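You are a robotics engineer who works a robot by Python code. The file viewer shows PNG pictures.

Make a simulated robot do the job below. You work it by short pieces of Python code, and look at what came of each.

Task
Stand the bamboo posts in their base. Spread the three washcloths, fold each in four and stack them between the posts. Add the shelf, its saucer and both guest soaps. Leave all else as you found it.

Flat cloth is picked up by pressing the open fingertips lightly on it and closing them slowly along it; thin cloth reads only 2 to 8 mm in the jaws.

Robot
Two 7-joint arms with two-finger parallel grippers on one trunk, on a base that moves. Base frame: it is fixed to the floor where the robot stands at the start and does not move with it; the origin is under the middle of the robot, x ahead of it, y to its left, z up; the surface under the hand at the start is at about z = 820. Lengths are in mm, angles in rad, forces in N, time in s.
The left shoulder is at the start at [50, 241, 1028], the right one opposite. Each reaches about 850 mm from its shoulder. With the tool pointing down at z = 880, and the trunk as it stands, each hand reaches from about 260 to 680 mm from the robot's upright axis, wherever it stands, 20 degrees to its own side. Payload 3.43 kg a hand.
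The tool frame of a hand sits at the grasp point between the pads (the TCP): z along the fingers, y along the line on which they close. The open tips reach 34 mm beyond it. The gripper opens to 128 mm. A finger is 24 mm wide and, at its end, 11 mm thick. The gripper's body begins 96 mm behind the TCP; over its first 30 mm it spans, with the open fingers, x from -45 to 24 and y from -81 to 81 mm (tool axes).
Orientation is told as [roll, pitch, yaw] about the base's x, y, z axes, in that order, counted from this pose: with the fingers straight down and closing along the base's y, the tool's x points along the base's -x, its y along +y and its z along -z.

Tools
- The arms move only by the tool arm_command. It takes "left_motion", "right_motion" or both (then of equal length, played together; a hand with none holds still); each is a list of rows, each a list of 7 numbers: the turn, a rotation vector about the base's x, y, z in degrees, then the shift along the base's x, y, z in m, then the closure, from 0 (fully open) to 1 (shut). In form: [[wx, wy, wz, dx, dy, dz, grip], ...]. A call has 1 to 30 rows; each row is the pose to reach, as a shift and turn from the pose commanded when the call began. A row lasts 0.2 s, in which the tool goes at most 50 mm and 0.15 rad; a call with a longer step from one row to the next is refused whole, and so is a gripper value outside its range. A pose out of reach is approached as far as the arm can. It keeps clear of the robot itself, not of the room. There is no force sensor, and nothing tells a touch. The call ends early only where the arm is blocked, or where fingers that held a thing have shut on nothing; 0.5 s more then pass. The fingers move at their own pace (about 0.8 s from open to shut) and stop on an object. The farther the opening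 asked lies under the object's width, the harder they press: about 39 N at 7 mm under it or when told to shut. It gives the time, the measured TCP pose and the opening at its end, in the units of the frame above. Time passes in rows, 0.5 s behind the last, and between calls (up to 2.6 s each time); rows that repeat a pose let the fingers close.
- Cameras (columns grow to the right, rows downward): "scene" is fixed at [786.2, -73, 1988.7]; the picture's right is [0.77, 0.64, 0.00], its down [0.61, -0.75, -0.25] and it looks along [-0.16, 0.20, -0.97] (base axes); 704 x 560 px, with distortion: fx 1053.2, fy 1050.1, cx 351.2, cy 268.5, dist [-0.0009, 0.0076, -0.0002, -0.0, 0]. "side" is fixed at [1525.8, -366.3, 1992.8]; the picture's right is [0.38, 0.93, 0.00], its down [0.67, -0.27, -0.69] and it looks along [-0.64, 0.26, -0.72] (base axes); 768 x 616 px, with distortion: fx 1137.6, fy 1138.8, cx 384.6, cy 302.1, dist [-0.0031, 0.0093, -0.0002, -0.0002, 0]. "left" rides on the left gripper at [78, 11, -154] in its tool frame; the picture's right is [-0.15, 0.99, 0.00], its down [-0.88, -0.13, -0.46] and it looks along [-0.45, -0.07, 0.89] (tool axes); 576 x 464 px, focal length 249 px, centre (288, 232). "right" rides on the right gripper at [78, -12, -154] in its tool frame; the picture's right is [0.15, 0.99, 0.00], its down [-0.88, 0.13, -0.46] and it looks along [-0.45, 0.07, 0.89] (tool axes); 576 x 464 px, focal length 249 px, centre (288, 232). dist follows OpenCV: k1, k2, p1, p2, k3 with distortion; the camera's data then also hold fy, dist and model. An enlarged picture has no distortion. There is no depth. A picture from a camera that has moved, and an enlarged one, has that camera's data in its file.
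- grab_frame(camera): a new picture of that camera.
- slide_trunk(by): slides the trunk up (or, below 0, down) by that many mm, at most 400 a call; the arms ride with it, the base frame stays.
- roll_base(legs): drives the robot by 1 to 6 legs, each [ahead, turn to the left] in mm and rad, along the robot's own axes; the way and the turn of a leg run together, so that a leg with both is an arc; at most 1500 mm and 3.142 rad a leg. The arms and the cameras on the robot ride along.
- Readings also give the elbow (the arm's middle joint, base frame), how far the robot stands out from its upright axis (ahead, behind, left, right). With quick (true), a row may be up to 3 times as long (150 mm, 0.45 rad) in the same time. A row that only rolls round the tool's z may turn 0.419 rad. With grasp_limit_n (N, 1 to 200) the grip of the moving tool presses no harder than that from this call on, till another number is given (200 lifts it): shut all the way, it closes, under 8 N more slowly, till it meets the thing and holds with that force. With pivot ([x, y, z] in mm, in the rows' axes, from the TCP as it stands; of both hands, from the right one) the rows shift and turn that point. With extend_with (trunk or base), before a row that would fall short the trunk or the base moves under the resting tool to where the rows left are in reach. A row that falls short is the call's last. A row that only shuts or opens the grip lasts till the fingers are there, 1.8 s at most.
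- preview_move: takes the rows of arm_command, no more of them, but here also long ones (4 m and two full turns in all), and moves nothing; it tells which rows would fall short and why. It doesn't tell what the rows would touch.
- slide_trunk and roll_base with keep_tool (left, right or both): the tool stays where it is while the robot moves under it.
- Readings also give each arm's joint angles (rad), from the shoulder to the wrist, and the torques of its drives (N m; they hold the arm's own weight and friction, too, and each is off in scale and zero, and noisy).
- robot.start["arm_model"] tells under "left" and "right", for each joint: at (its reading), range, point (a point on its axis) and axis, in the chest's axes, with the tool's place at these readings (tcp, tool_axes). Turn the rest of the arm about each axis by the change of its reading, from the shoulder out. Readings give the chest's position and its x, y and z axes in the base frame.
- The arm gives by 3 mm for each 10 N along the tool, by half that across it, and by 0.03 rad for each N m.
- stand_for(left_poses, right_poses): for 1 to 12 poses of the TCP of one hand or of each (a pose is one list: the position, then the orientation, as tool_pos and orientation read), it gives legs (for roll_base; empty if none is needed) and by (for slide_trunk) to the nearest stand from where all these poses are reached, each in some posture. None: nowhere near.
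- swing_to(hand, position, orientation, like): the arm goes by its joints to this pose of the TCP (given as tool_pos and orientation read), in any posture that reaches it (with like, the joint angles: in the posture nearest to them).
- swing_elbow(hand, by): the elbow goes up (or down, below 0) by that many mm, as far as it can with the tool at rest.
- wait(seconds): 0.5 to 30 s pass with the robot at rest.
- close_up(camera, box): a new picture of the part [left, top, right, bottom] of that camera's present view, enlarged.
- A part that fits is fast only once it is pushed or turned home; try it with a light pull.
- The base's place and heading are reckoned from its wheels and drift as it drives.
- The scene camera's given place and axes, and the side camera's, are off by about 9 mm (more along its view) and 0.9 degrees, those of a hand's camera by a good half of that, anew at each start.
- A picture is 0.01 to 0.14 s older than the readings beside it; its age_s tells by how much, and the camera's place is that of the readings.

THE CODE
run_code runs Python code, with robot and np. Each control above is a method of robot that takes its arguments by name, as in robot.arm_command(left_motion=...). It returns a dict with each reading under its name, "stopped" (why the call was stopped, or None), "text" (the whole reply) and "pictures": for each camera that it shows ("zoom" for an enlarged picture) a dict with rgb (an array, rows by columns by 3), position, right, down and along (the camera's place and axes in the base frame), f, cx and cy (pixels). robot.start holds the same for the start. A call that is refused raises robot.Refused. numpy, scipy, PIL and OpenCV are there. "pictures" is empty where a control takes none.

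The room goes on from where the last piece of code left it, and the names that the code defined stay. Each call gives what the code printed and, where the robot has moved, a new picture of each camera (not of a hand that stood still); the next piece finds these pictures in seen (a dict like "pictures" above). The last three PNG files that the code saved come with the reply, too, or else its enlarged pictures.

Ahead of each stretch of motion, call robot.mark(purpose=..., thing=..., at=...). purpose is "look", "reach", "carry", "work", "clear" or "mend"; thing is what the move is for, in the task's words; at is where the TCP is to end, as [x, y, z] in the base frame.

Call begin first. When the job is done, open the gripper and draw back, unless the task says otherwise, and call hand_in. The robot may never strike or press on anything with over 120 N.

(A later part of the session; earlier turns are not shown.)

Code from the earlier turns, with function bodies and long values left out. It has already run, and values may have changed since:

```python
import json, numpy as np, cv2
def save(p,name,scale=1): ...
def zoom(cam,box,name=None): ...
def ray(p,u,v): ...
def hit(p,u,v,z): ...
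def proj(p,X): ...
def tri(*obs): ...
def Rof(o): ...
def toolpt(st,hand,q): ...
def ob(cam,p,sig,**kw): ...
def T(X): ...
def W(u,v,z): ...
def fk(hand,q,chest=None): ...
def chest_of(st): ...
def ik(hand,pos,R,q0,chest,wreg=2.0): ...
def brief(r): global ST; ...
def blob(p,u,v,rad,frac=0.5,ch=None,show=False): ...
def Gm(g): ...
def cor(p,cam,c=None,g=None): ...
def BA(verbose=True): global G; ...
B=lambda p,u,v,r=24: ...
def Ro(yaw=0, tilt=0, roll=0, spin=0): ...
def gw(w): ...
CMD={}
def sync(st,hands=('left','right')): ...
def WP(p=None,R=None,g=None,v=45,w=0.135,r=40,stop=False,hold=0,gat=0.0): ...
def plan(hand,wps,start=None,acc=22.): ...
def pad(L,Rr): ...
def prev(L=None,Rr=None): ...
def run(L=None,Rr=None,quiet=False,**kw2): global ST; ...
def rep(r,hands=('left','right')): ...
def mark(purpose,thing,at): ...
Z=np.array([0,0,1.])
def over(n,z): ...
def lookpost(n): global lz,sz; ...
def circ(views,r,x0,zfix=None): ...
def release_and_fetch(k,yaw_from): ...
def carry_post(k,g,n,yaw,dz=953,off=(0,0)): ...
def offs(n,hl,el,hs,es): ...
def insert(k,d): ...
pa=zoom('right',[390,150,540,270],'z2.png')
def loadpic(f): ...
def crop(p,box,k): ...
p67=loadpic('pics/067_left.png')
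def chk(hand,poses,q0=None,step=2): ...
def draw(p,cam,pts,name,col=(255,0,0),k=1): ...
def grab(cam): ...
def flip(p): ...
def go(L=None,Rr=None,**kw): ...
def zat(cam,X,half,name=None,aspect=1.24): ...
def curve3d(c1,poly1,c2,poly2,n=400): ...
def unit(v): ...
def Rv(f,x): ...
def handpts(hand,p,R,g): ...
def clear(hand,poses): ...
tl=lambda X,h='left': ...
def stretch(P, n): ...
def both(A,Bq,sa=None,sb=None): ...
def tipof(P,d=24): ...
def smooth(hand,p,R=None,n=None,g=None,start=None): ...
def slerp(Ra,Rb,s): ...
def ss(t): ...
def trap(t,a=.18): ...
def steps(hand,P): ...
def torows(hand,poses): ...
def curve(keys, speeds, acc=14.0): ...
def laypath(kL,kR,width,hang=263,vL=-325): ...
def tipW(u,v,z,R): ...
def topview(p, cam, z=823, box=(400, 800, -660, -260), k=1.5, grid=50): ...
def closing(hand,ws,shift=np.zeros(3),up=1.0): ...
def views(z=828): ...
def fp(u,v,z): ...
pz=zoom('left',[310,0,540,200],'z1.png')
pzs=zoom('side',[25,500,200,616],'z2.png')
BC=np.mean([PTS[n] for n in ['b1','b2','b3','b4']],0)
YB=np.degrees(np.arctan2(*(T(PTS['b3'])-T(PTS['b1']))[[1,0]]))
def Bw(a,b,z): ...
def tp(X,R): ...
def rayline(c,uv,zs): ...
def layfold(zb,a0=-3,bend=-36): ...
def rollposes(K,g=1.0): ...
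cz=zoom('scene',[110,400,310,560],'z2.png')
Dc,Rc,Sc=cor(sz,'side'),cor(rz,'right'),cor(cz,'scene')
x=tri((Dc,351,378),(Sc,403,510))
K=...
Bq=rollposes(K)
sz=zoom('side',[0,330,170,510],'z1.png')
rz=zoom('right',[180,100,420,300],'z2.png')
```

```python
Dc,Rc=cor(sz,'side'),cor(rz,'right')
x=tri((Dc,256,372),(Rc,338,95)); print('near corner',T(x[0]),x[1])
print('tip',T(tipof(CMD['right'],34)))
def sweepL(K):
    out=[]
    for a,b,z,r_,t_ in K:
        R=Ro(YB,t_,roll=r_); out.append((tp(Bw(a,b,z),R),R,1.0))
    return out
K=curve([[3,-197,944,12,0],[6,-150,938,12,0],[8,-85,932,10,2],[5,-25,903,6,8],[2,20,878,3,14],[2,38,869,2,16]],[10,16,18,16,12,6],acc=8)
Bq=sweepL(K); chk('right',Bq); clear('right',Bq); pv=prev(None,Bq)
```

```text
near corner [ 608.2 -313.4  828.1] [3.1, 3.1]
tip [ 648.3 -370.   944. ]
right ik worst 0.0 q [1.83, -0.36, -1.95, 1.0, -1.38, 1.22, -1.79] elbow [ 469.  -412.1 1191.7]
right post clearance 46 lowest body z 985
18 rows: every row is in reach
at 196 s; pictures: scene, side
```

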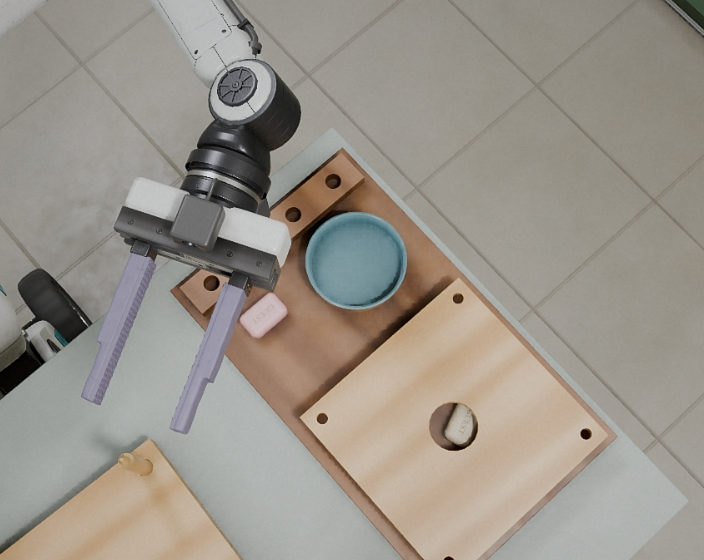

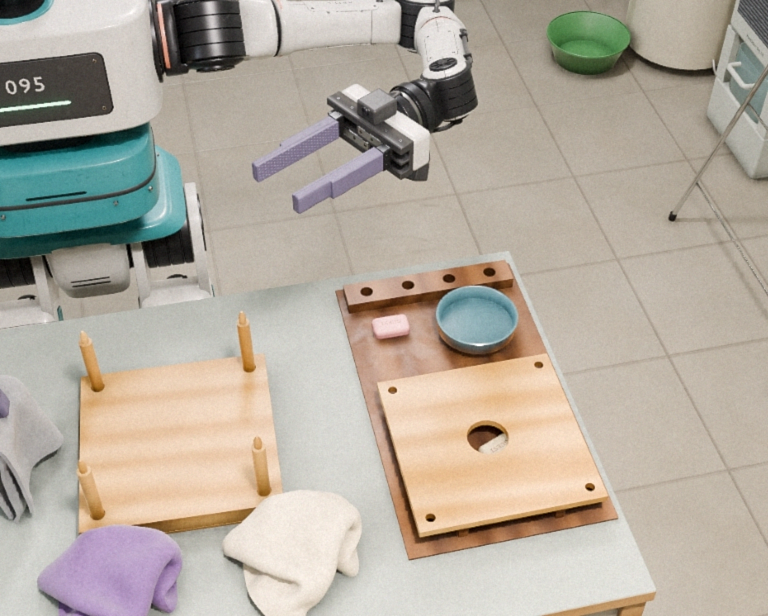

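```python
K=curve([[3,-197,944,12,0],[6,-150,938,12,0],[8,-85,932,10,1],[5,-25,903,7,5],[2,20,878,4,8],[2,38,869,3,9]],[10,16,18,16,12,6],acc=8)
Bq=sweepL(K); chk('right',Bq)
mark('carry','grey washcloth',Bq[-1][0])
go(None,Bq)
sz=zat('side',BC+Z*30,140,'z1.png'); rz=zoom('right',[100,80,400,320],'z2.png')
```

```text
right ik worst 0.0 q [1.77, -0.37, -1.9, 0.84, -1.28, 1.3, -1.95] elbow [ 470.  -407.5 1176.8]
18 rows: right hand would fall short: row 17, 18 (row 17: the arm would meet the robot's body; short by 9.0 mm and 0.017 rad; no clear posture reaches the last pose from here; it does with the base 100.0 mm ahead and 0.0 to the left; it does with the tool turned by [0.262, -0.052, 0.035] rad about the base axes; with extend_with the robot looks for a place from which the rows are in reach)
Traceback (most recent call last):
  File "code80", line 5, in <module>
    go(None,Bq)
    ~~^^^^^^^^^
  File "code36", line 4, in go
    assert 'every row' in pv['text'], 'preview'
           ^^^^^^^^^^^^^^^^^^^^^^^^^
AssertionError: preview
at 196 s; pictures: scene, side
```

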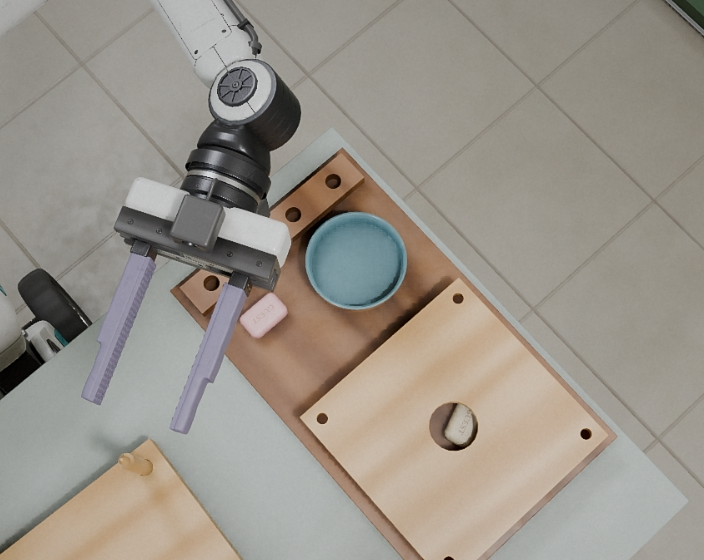

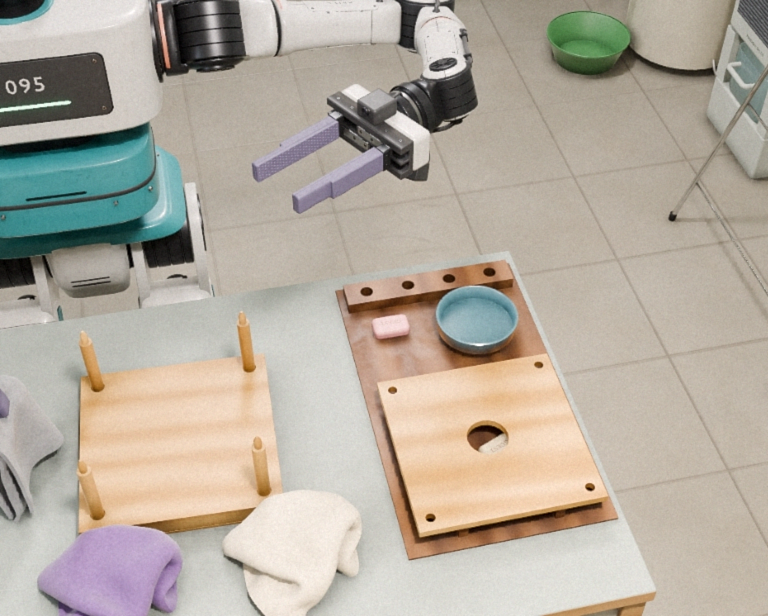

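```python
K=curve([[3,-197,944,12,0],[6,-150,938,12,0],[8,-85,932,10,2],[5,-25,903,7,8],[2,20,878,5,12],[2,37,870,4,14]],[10,16,18,16,12,6],acc=8)
Bq=sweepL(K); chk('right',Bq)
mark('carry','grey washcloth',Bq[-1][0])
go(None,Bq)
sz=zat('side',BC+Z*30,140,'z1.png'); rz=zoom('right',[100,80,400,320],'z2.png')
```

```text
right ik worst 0.0 q [1.81, -0.32, -1.93, 1.01, -1.36, 1.21, -1.82] elbow [ 473.4 -422.1 1190.3]
18 rows: every row is in reach
t 200.0 right uvz [ 649.3 -138.4  904.5] err [-0.2 -0.2  1.6] [ 0.1 -0.4 -0. ] w 8.2 q [1.67, -0.28, -1.71, 1.02, -1.62, 1.35, -1.8] elb [ 483.  -432.6 1156. ] tq [12.78, 1.48, 4.91, -0.77, -0.05, -0.46, -0.03]
at 201 s; pictures: scene, right, left, side, z1.png, z2.png
```

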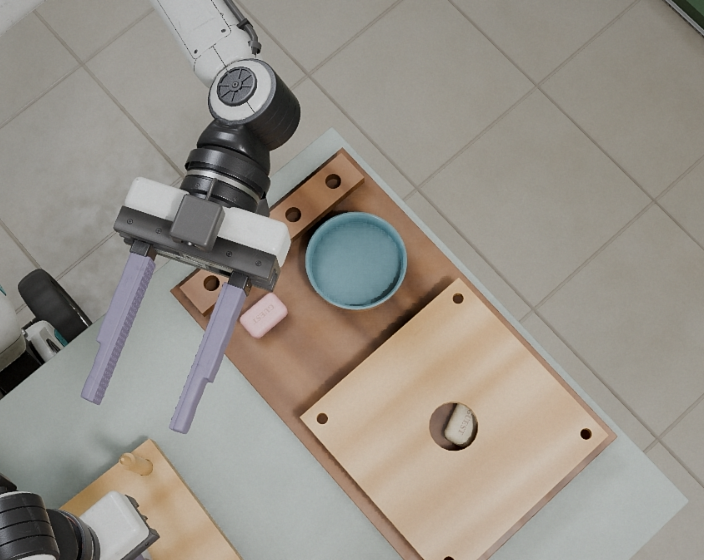

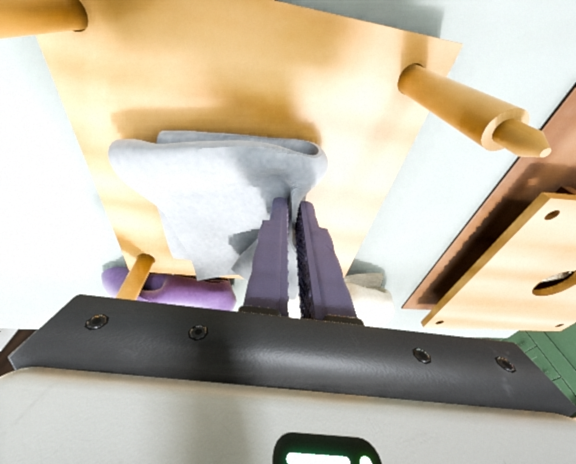

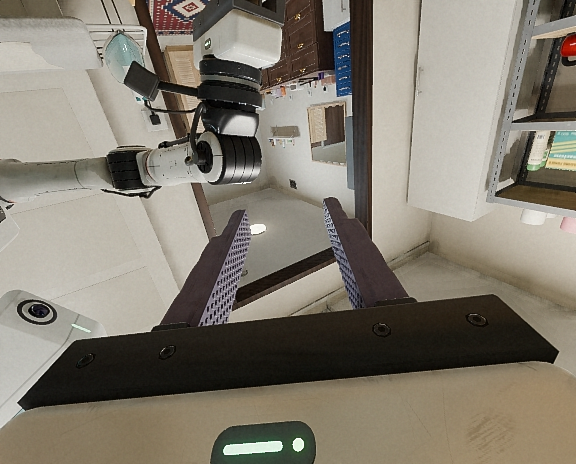

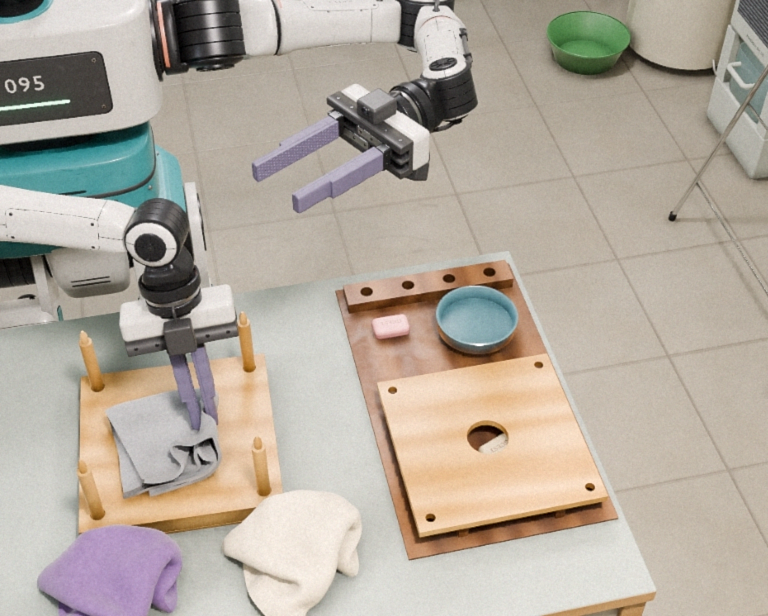

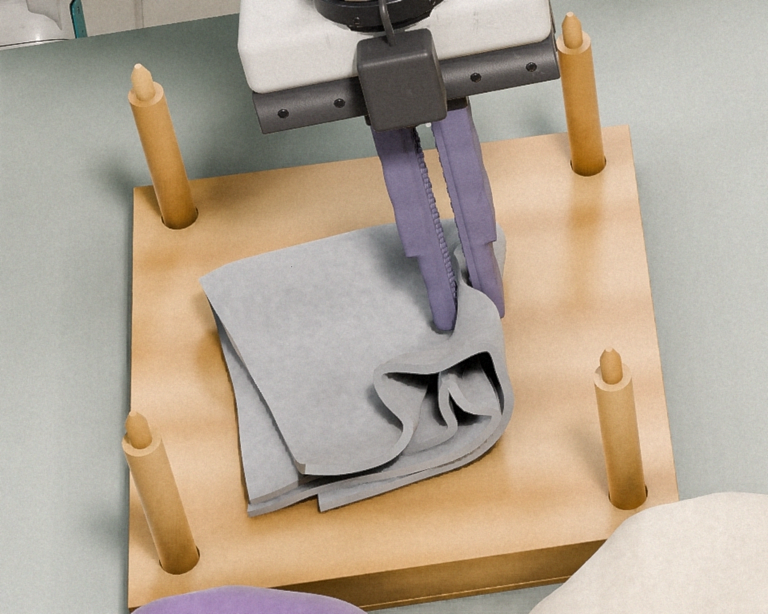

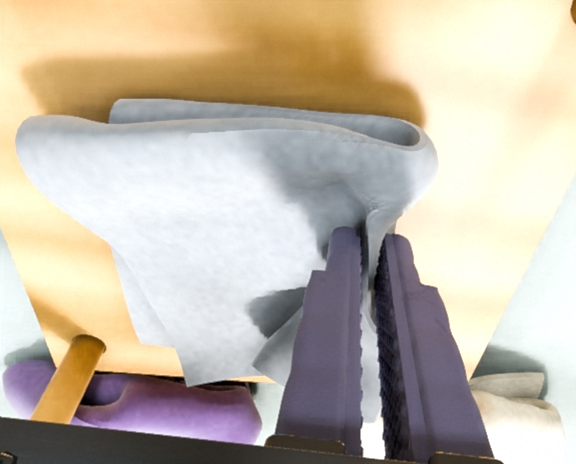

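```python
Ra=Ro(YB,18,roll=8); Rb_=Ro(YB,24,roll=14)
Bq=plan('right',[WP(tp(Bw(2,50,877),Ra),Ra,gw(56),v=7,r=6),WP(tp(Bw(2,72,886),Rb_),Rb_,v=8,r=10),WP(tp(Bw(5,60,960),Rb_),v=22)])
clear('right',Bq)
mark('clear','grey washcloth',Bq[-1][0])
go(None,Bq)
sz=zat('side',BC+Z*30,140,'z1.png'); rz=zoom('right',[100,20,400,260],'z2.png')
```

```text
right post clearance 46 lowest body z 978
8 rows: every row is in reach
t 203.3 right uvz [ 648.4 -121.5  990.6] err [ 0.4 -0.6  0.5] [ 0.2  0.1 -0.3] w 56.5 q [1.82, -0.16, -1.63, 1.27, -1.7, 1.26, -1.67] elb [ 484.7 -467.8 1201. ] tq [14.37, 2.14, 6.16, -1.81, -0.32, -0.2, -0.07]
at 203 s; pictures: scene, right, left, side, z1.png, z2.png
```

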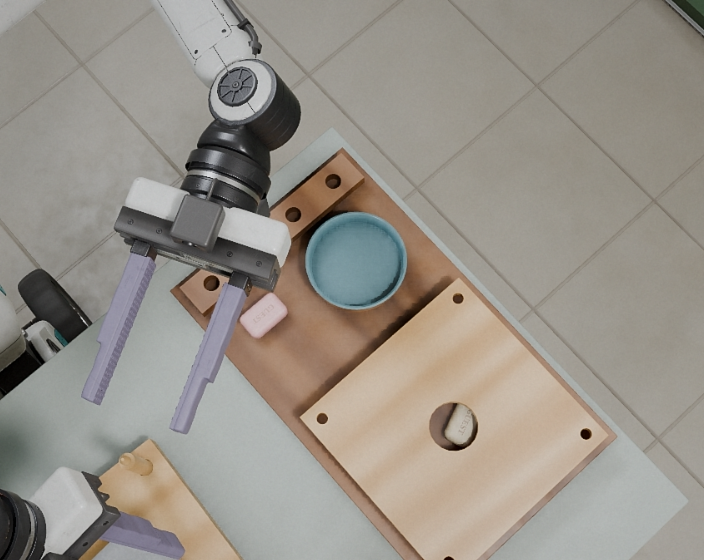

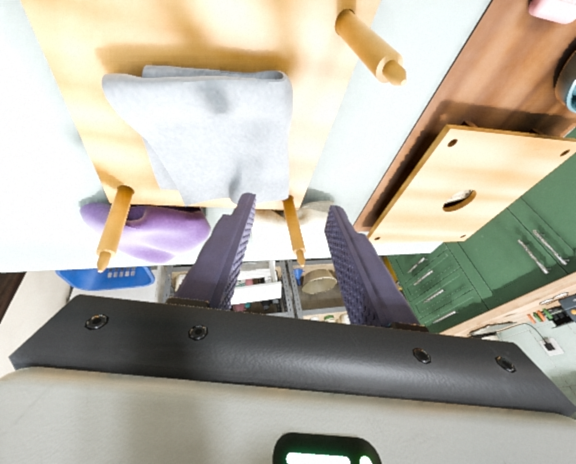

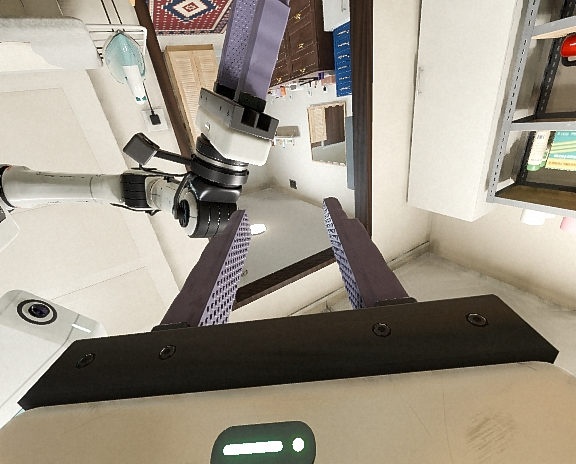

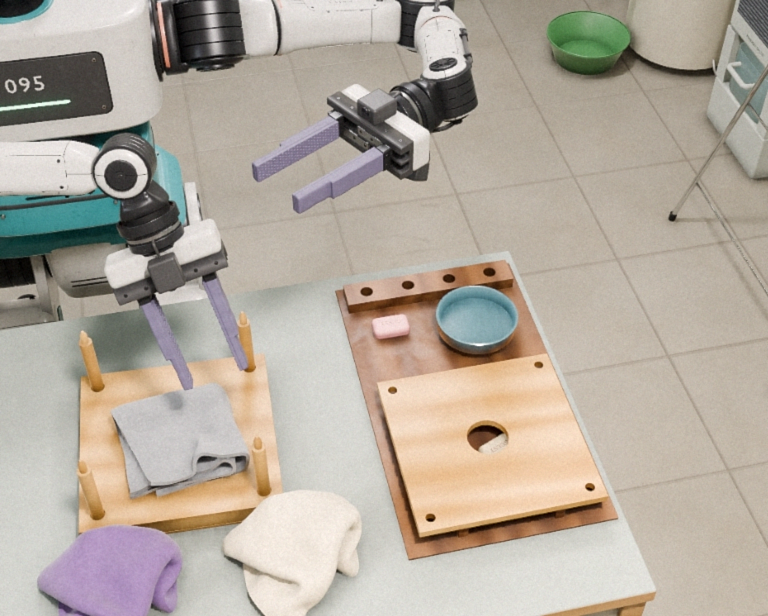

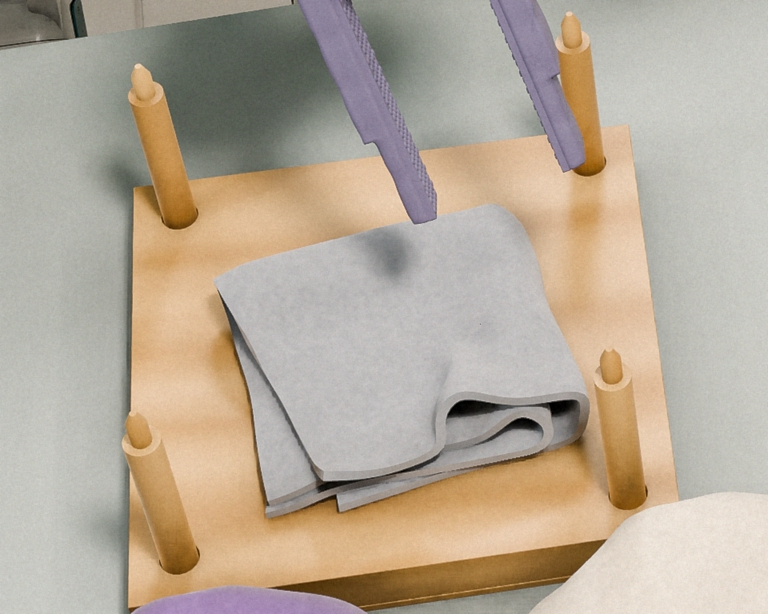

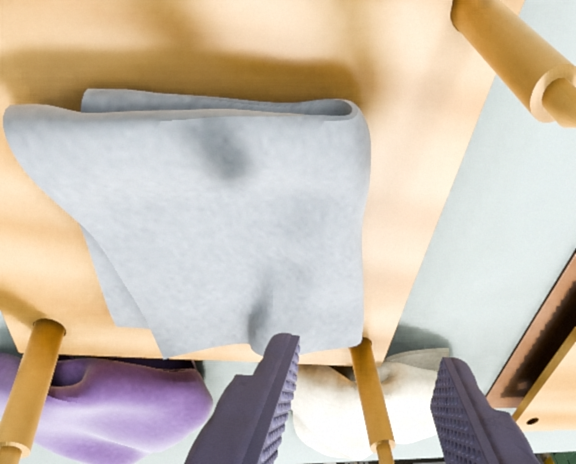

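```python
Dc,Rc=cor(sz,'side'),cor(rz,'right')
for n,a,b in [('top far',(323,472),(165,357)),('2nd far',(268,503),(114,326)),('top near',(216,281),(5,115)),('fold near',(505,208),(358,108)),('fold far',(584,400),(362,343)),('hump',(462,393),(268,340))]:
    x=tri((Dc,*a),(Rc,*b)); print(n,T(x[0]),x[1])
print('bottom far',T(hit(Dc,338,510,850)),'third',T(hit(Dc,266,516,854)),'bottom near',T(hit(Rc,85,92,855)))
save(topview(seen['side'],'side',860,(520,800,-310,-30),2.5),'z1.png')
sz2=zoom('side',[115,400,265,510],'z2.png')
```

```text
top far [ 738.7 -207.2  880.4] [0.7, 0.7]
2nd far [ 734.5 -235.1  859.6] [0.5, 0.5]
top near [ 615.6 -248.8  872.7] [0.2, 0.2]
fold near [ 597.2 -113.8  868.3] [0.4, 0.4]
fold far [724.2 -90.8 880.1] [1.4, 1.4]
hump [ 715.4 -146.1  888. ] [2.0, 2.0]
bottom far [ 738.1 -205.8  850. ] third [ 737.3 -236.6  854. ] bottom near [ 610.7 -223.5  855. ]
at 203 s; pictures: z1.png, z2.png
```

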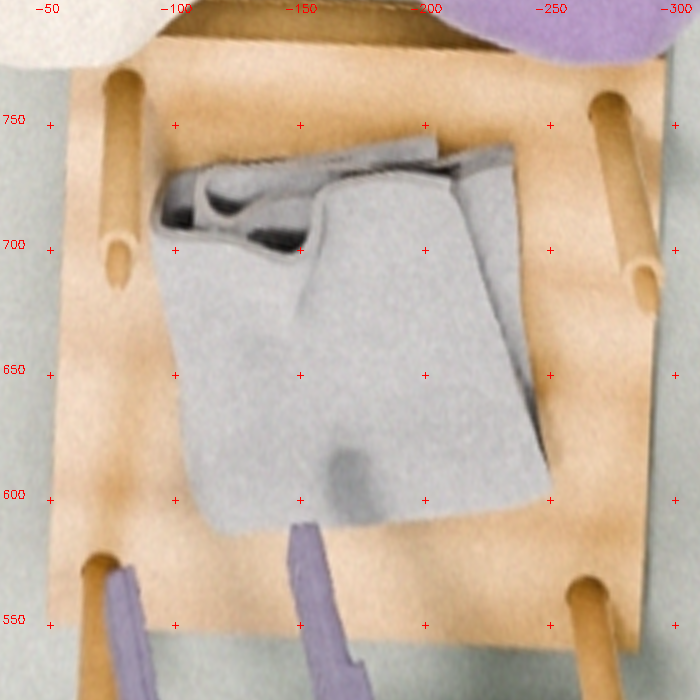

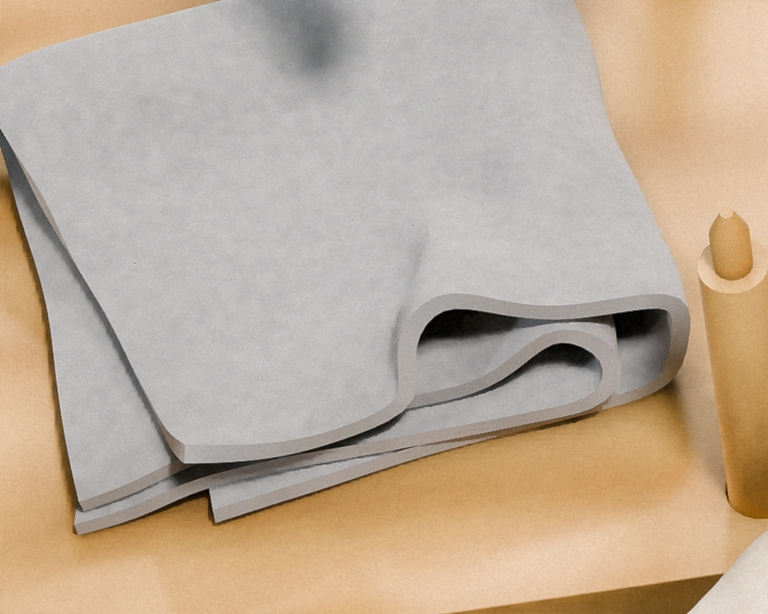

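```python
Lc=cor(pz,'left'); Dc=cor(pzs,'side'); C67=cor(p67,'left'); Pa=cor(pa,'right')
for n,o in [('right tip',[(Lc,145,440),(Dc,57,452),(C67,226/3,150+222/3)]),('far crease',[(Lc,455,192),(C67,565/3,150+358/3)]),('left notch',[(Dc,645,345),(C67,612/3,150+255/3)]),('edge S',[(Lc,128,232),(C67,355/3,150+185/3)]),('corner',[(Lc,86,22),(C67,563/3,150+145/3)])]:
    x=tri(*o); print(n,T(x[0]),x[1])
def reach(hand,p,R):
    c,A_=chest_of(ST); sh=c+A_@np.array([50,241 if hand=='left' else -241,0]); return np.linalg.norm(p-R[:,2]*236-sh)
for tip in [(850,-262,862),(845,-250,865)]:
  for yaw,tilt,spin in [(22,28,0),(22,32,0),(10,30,0),(0,32,0),(35,30,0),(22,30,90),(22,30,45),(22,30,-30)]:
    R=Ro(yaw,tilt,spin=spin); p=tp(W(*tip),R); print(tip,yaw,tilt,spin,round(reach('right',p,R)),end=' '); clear('right',[(p,R,gw(70)),(p,R,gw(10))])
```

```text
right tip [ 806.  -350.3  822.7] [2.2, 1.3, 2.3]
far crease [ 951.2 -270.5  794.7] [4.3, 4.3]
left notch [ 828.2 -191.   850.3] [4.4, 4.4]
edge S [ 784.3 -265.3  850.9] [3.8, 3.8]
corner [ 788.7 -199.6  822.7] [2.9, 2.9]
(850, -262, 862) 22 28 0 587 right post clearance 13 lowest body z 966
(850, -262, 862) 22 32 0 571 right post clearance 4 lowest body z 960
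(850, -262, 862) 10 30 0 583 right post clearance 12 lowest body z 963
(850, -262, 862) 0 32 0 585 right post clearance 9 lowest body z 960
(850, -262, 862) 35 30 0 583 right post clearance 6 lowest body z 963
(850, -262, 862) 22 30 90 579 right post clearance 0 lowest body z 940
(850, -262, 862) 22 30 45 579 right post clearance 17 lowest body z 941
(850, -262, 862) 22 30 -30 579 right post clearance 0 lowest body z 947
(845, -250, 865) 22 28 0 587 right post clearance 17 lowest body z 969
(845, -250, 865) 22 32 0 571 right post clearance 9 lowest body z 963
(845, -250, 865) 10 30 0 584 right post clearance 12 lowest body z 966
(845, -250, 865) 0 32 0 586 right post clearance 6 lowest body z 963
(845, -250, 865) 35 30 0 583 right post clearance 11 lowest body z 966
(845, -250, 865) 22 30 90 579 right post clearance 4 lowest body z 943
(845, -250, 865) 22 30 45 579 right post clearance 7 lowest body z 944
(845, -250, 865) 22 30 -30 579 right post clearance 4 lowest body z 950
at 203 s; pictures: none, as the robot has not moved
```

```python
def handpts(hand,p,R,g):
    w=128*(1-g)/2; cy=11 if hand=='left' else -12; hw=max(72,w+20)
    pts=[[x,s*(w+t),z] for x in(-12,12) for s in(-1,1) for t,z in((0,34),(11,34),(0,0),(16,-10),(18,-50),(20,-96))]
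    pts+=[[x,y,z] for x in(-24,-12,0,12,24) for y in np.linspace(-hw,hw,15) for z in(-96,-110,-126,-140,-155)]
    pts+=[[x,y,z] for x in (-36,-48) for y in(-18,0,18) for z in(-96,-115,-135)]
    pts+=[[78+dx,cy+dy,-154+dz] for dx in(-18,0,18) for dy in(-20,0,20) for dz in(-22,10)]+[[x,cy,-170] for x in (35,50)]
    pts+=[[45*np.cos(a),45*np.sin(a),z] for a in np.arange(8)*np.pi/4 for z in(-180,-236,-275)]
    return p+np.array(pts)@R.T
for tip in [(845,-290,843),(850,-280,845),(838,-300,842)]:
  for yaw,tilt,spin in [(50,32,0),(60,36,0),(60,36,20),(45,30,25),(70,42,0)]:
    R=Ro(yaw,tilt,spin=spin); p=tp(W(*tip),R); print(tip,yaw,tilt,spin,round(reach('right',p,R)),end=' '); clear('right',[(p,R,gw(70)),(p,R,gw(10)),(p-R[:,2]*40,R,gw(70))])
```

```text
(845, -290, 843) 50 32 0 581 right post clearance 7 lowest body z 941
(845, -290, 843) 60 36 0 589 right post clearance 22 lowest body z 931
(845, -290, 843) 60 36 20 589 right post clearance 24 lowest body z 920
(845, -290, 843) 45 30 25 581 right post clearance 3 lowest body z 929
(845, -290, 843) 70 42 0 604 right post clearance 38 lowest body z 911
(850, -280, 845) 50 32 0 588 right post clearance 4 lowest body z 943
(850, -280, 845) 60 36 0 596 right post clearance 15 lowest body z 933
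(850, -280, 845) 60 36 20 596 right post clearance 19 lowest body z 922
(850, -280, 845) 45 30 25 588 right post clearance 5 lowest body z 931
(850, -280, 845) 70 42 0 610 right post clearance 39 lowest body z 913
(838, -300, 842) 50 32 0 572 right post clearance 11 lowest body z 940
(838, -300, 842) 60 36 0 581 right post clearance 30 lowest body z 930
(838, -300, 842) 60 36 20 581 right post clearance 30 lowest body z 919
(838, -300, 842) 45 30 25 572 right post clearance 5 lowest body z 928
(838, -300, 842) 70 42 0 596 right post clearance 36 lowest body z 910
at 203 s; pictures: none, as the robot has not moved
```

```python
Rg=Ro(58,36); tipg=W(841,-296,842); gg=tp(tipg,Rg); f=Rg[:,2]
Bq=plan('right',[WP(W(680,-190,1040),Ro(20,28,roll=6),gw(70),r=50),WP(gg-f*150+Z*10,Rg,r=50),WP(gg-f*60,v=22)])
clear('right',Bq); chk('right',Bq)
mark('reach','purple washcloth',gg)
go(None,Bq)
rz=zoom('right',[160,70,440,300]); draw(rz,'right',[tipg+Z*z for z in (0,15,30)]+[tipg+Rg[:,1]*35,tipg-Rg[:,1]*35],'z1.png')
```

```text
right post clearance 29 lowest body z 978
right ik worst 70.0 q [1.74, 0.42, -1.94, 1.42, -1.57, 0.64, -2.98] elbow [ 475.4 -647.5 1171.3]
13 rows: right hand would fall short: row 7, 8, 9, 10, 11, 12, 13 (row 7: joint 7 at its end (1 is at the shoulder); short by 6.0 mm and 0.017 rad; another posture of the arm reaches the last pose; with extend_with the robot looks for a place from which the rows are in reach)
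Traceback (most recent call last):
  File "code86", line 6, in <module>
    go(None,Bq)
    ~~^^^^^^^^^
  File "code36", line 4, in go
    assert 'every row' in pv['text'], 'preview'
           ^^^^^^^^^^^^^^^^^^^^^^^^^
AssertionError: preview
at 203 s; pictures: scene, side
```

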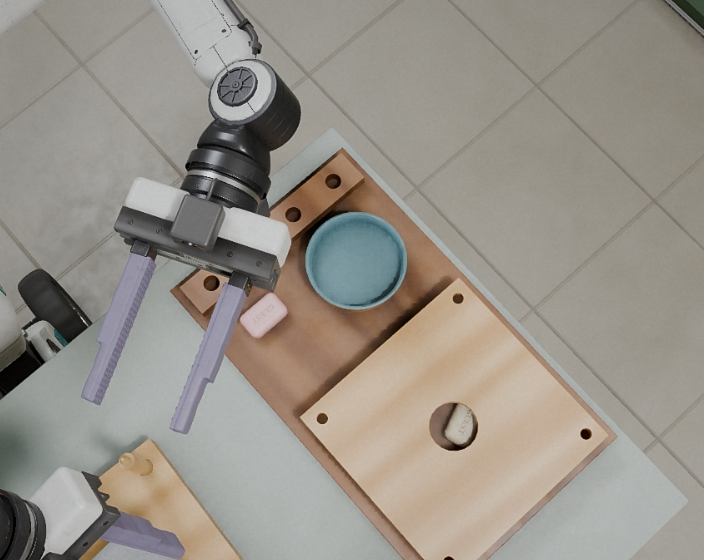

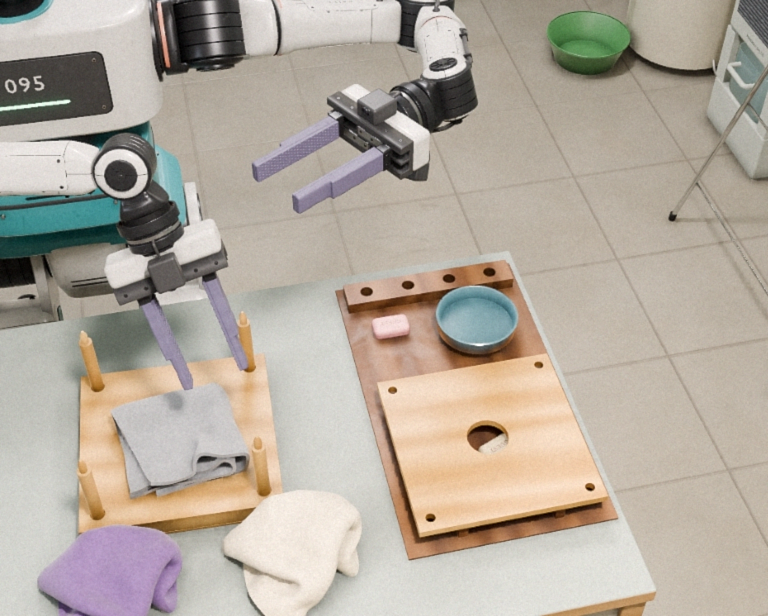

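```python
Rg=Ro(56,35,spin=32); tipg=W(841,-296,845); gg=tp(tipg,Rg); f=Rg[:,2]
Bq=plan('right',[WP(W(680,-190,1040),Ro(20,28,roll=6,spin=15),gw(64),r=50),WP(gg-f*150+Z*10,Rg,r=50),WP(gg-f*60,v=22)])
full=Bq+[(gg,Rg,gw(64))]
clear('right',full); chk('right',full); print('low finger',handpts('right',gg,Rg,gw(64))[:24,2].min())
assert 'every row' in prev(None,full)['text']
mark('reach','purple washcloth',gg)
run(None,Bq)
rz=zoom('right',[160,70,440,300]); draw(rz,'right',[tipg+Z*z for z in (0,15,30)]+[tipg+Rg[:,1]*32,tipg-Rg[:,1]*32],'z1.png')
```

```text
right post clearance 22 lowest body z 918
right ik worst 8.1 q [1.39, 0.21, -1.41, 0.87, -1.57, 0.97, -2.98] elbow [ 492.1 -582.5 1076.8]
low finger 826.0931394071238
13 rows: right hand would fall short: row 13 (row 13: joint 7 at its end (1 is at the shoulder); short by 18.0 mm and 0.0 rad; another posture of the arm reaches the last pose; with extend_with the robot looks for a place from which the rows are in reach)
Traceback (most recent call last):
  File "code87", line 6, in <module>
    assert 'every row' in prev(None,full)['text']
           ^^^^^^^^^^^^^^^^^^^^^^^^^^^^^^^^^^^^^^
AssertionError
at 203 s; pictures: scene, side
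```

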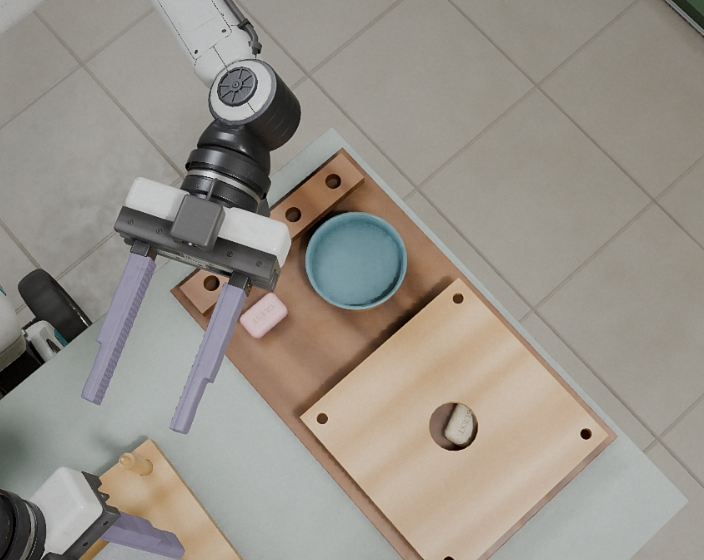

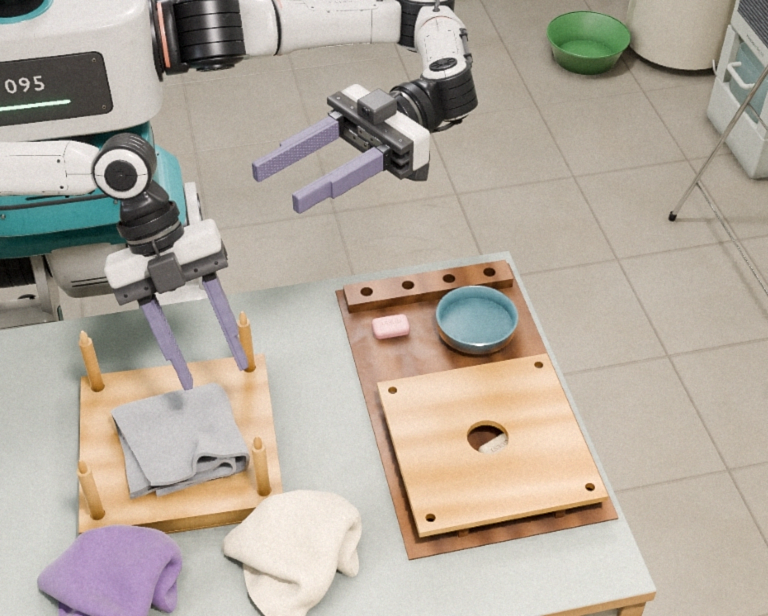

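```python
Rg=Ro(55,35,spin=178); tipg=W(841,-296,843); gg=tp(tipg,Rg); f=Rg[:,2]
Bq=plan('right',[WP(W(690,-200,1050),Ro(25,28,roll=6,spin=65),gw(68),r=50),WP(gg-f*150+Z*10,Ro(52,34,spin=165),r=50),WP(gg-f*60,Rg,v=22)])
full=Bq+[(gg,Rg,gw(68))]
clear('right',full); chk('right',full); print('low finger',handpts('right',gg,Rg,gw(68))[:24,2].min())
assert 'every row' in prev(None,full)['text']
mark('reach','purple washcloth',gg)
run(None,Bq)
rz=zoom('right',[160,70,440,300]); draw(rz,'right',[tipg+Z*z for z in (0,15,30)]+[tipg+Rg[:,1]*34,tipg-Rg[:,1]*34],'z1.png')
```

```text
right post clearance 18 lowest body z 922
right ik worst 0.0 q [1.42, 0.19, -1.48, 0.81, -1.47, 0.95, -0.48] elbow [ 494.2 -576.2 1083.9]
low finger 835.2204868482896
22 rows: every row is in reach
t 207.8 right uvz [ 810.1 -340.2  919.5] err [ 0.  -0.  -0.5] [-0.2 -0.1 -0.2] w 68.5 q [1.5, 0.34, -1.48, 1.05, -1.48, 1.0, -0.36] elb [ 486.5 -623.5 1109. ] tq [17.73, 0.95, 5.82, 0.91, 0.1, -0.68, -0.01]
at 208 s; pictures: scene, right, side, z1.png
```

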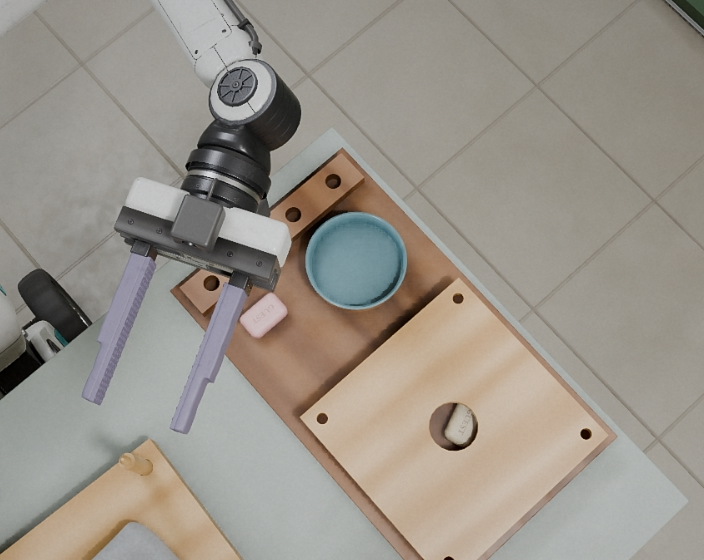

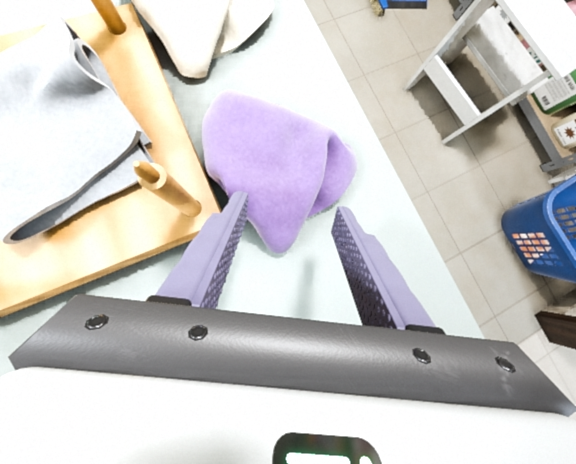

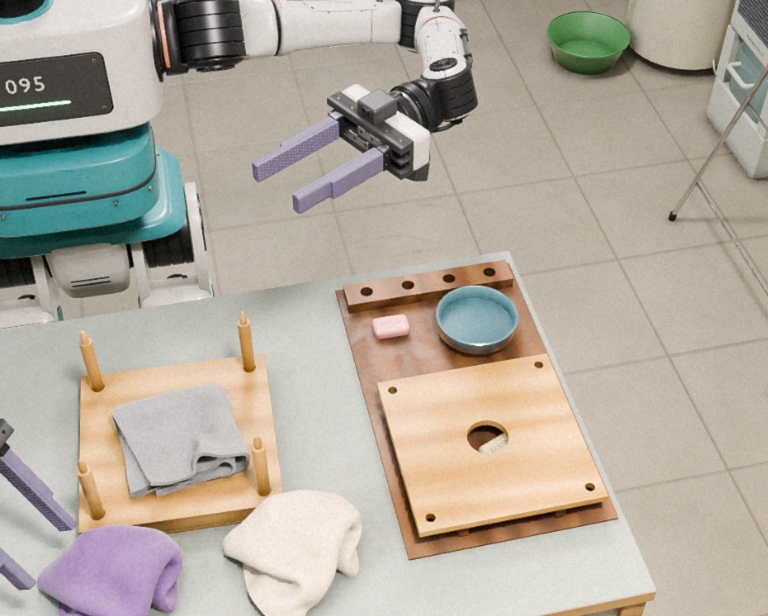

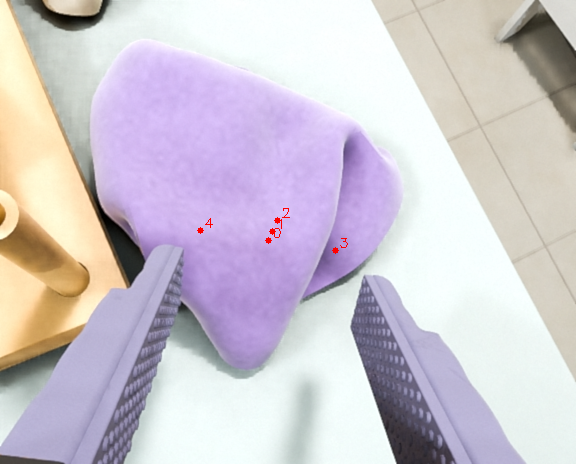

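```python
tipg=W(843,-297,838); gg=tp(tipg,Rg)
Bq=plan('right',[WP(gg,v=20,stop=True),WP(g=1.0)]); clear('right',Bq)
mark('reach','purple washcloth',gg)
go(None,Bq,grasp_limit_n=25)
assert ST['right_gripper_width']>2
t=W(590,-240,1350); Rt=Ro(25,45,spin=178)
Bq=plan('right',[WP(gg+W(5,-12,170),Ro(52,42,spin=178),v=28,r=60),WP(W(775,-300,1270),Ro(40,50,spin=178),v=35,r=90),WP(t,Rt,v=30,w=.06)],acc=9)
chk('right',Bq); clear('right',Bq); prev(None,Bq)
```

```text
right post clearance 19 lowest body z 917
5 rows: every row is in reach
t 211.8 right uvz [ 831.  -311.6  868.4] err [-0.8  1.4  2.5] [ 0.2 -0.   0. ] w 8.5 q [1.42, 0.18, -1.48, 0.79, -1.46, 0.95, -0.5] elb [ 494.6 -573.6 1082. ] tq [16.71, 0.83, 3.8, 0.75, -0.25, -0.61, 0.04]
right ik worst 0.0 q [2.42, 0.15, -1.33, 1.29, -1.4, 1.56, 0.8] elbow [ 389.5 -564.6 1363.7]
right post clearance 22 lowest body z 926
22 rows: every row is in reach
at 212 s; pictures: scene, right, left, side
```

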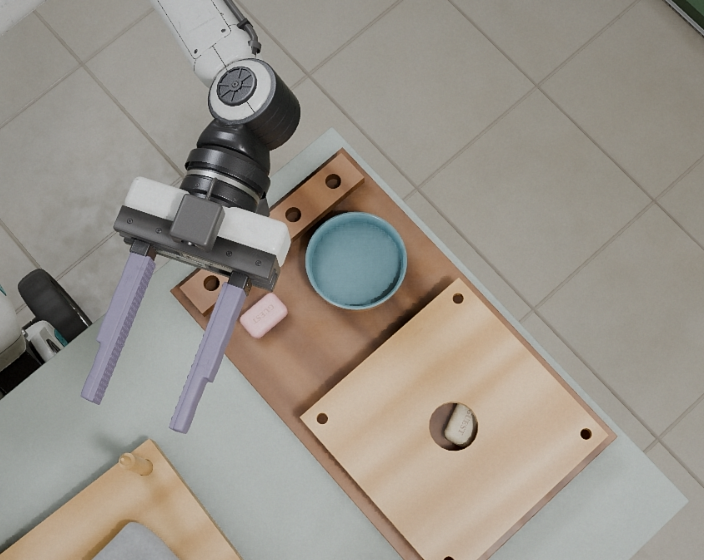

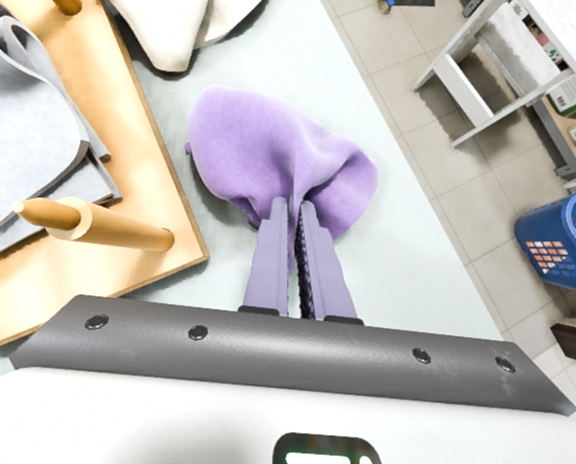

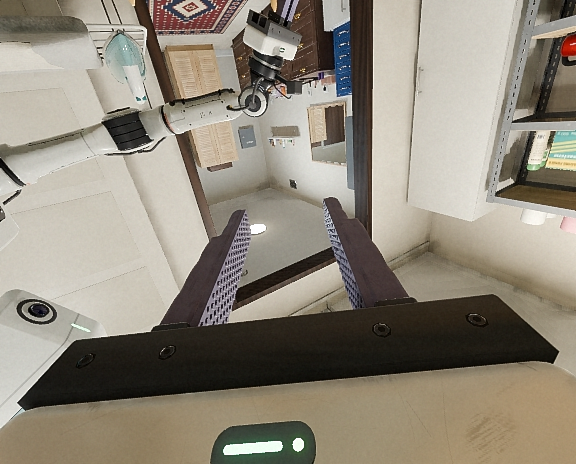

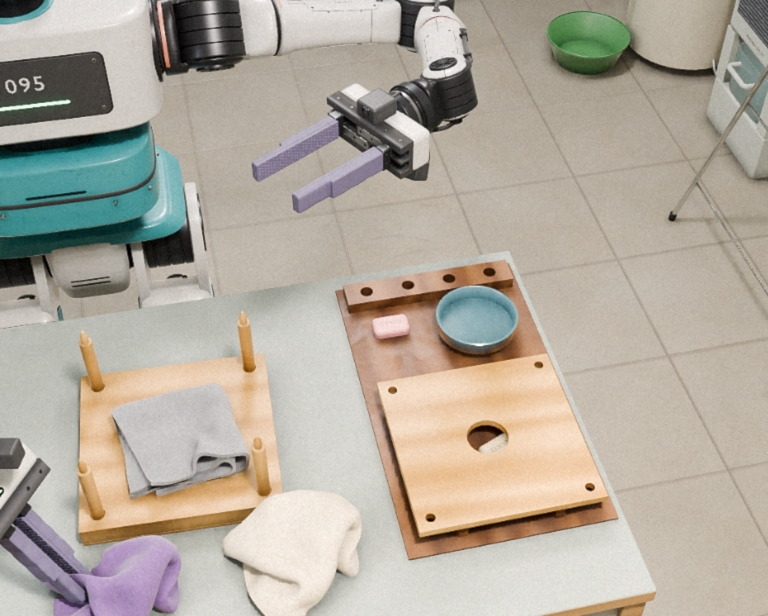

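```python
t=W(605,-215,1350); Rt=Ro(30,48,spin=178)
Bq=plan('right',[WP(gg+W(3,-12,170),Ro(52,42,spin=178),v=28,r=60),WP(W(790,-300,1290),Ro(42,55,spin=178),v=35,r=80),WP(t,Rt,v=28,w=.06)],acc=8)
mark('carry','purple washcloth',t)
go(None,Bq)
X=t-Z*130+W(20,10,0)
sz=zat('side',X,160,'z1.png'); lz=zat('left',X,160,'z2.png')
```

```text
24 rows: every row is in reach
t 217.1 right uvz [ 604.8 -214.8 1350.8] err [-0.2  0.2  0.8] [ 0.  -0.   0.1] w 7.6 q [2.39, 0.13, -1.33, 1.25, -1.43, 1.47, 0.73] elb [ 397.5 -555.8 1356. ] tq [10.68, 3.44, 4.26, -3.99, -0.65, -0.52, 0.07]
at 219 s; pictures: scene, right, left, side, z1.png, z2.png
```

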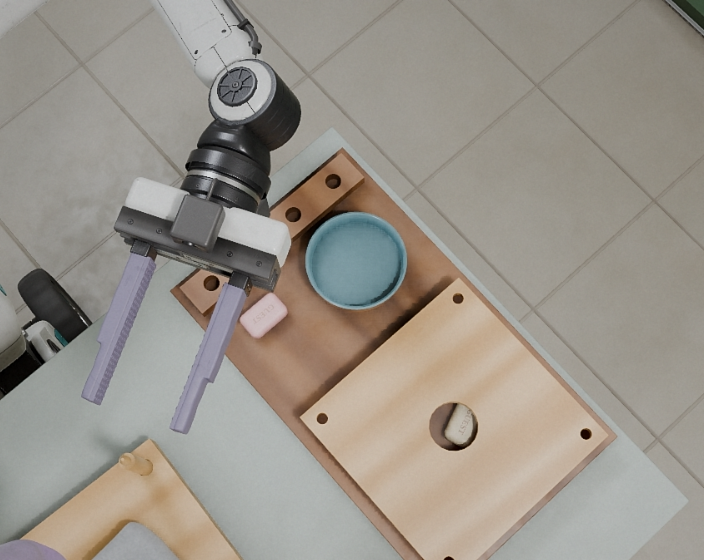

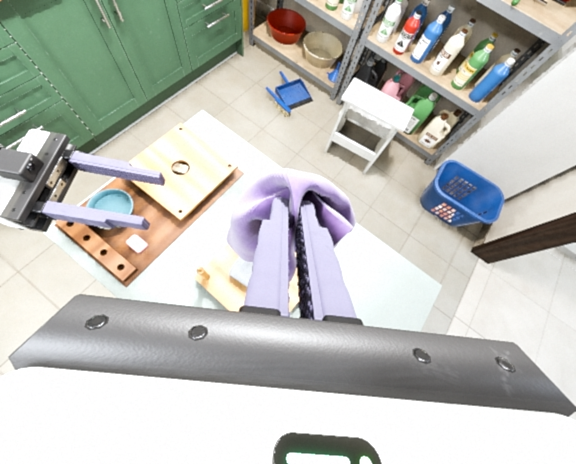

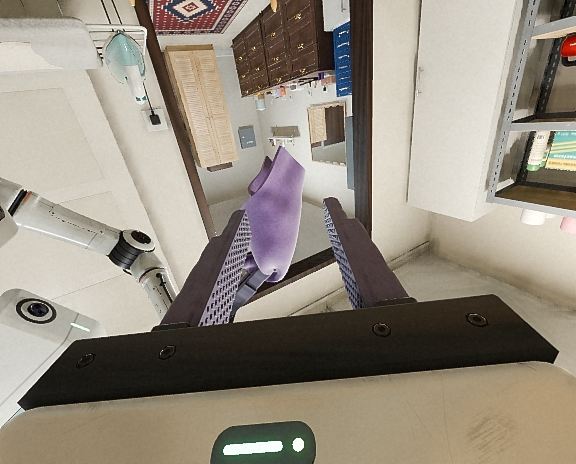

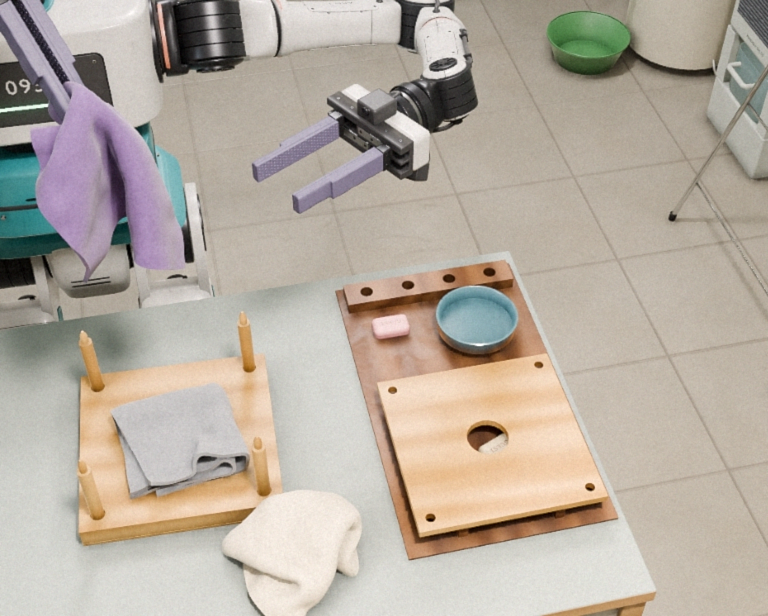

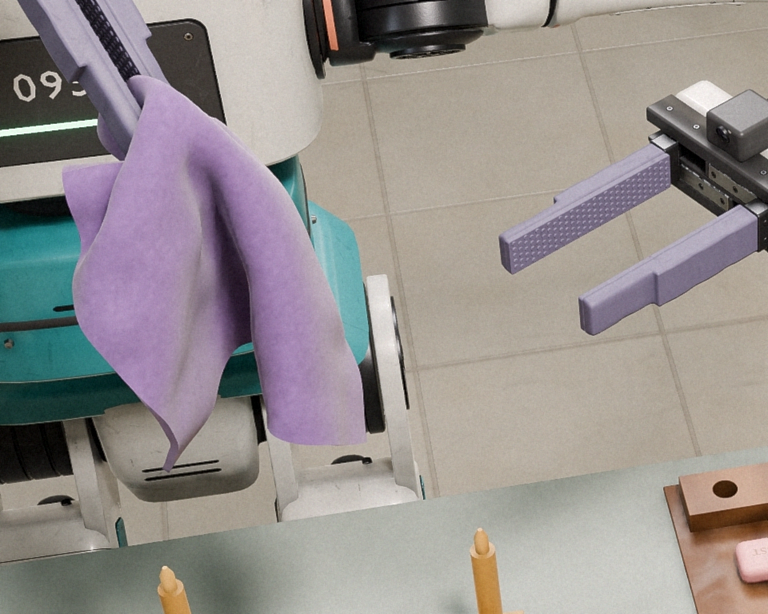

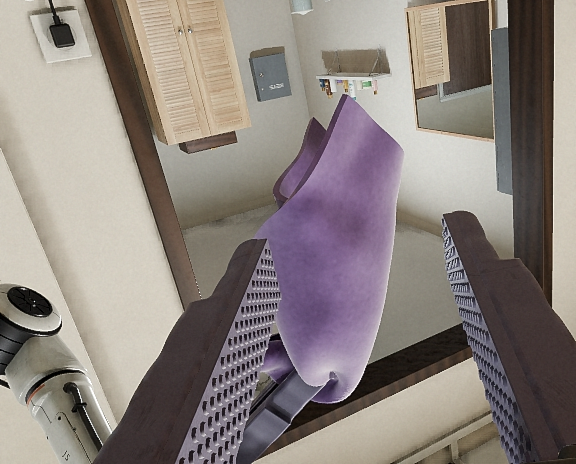

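```python
sz=zoom('side',[110,180,220,290],'z1.png'); lz=zoom('left',[235,130,335,230],'z2.png')
```

```text
at 222 s; pictures: z1.png, z2.png
```

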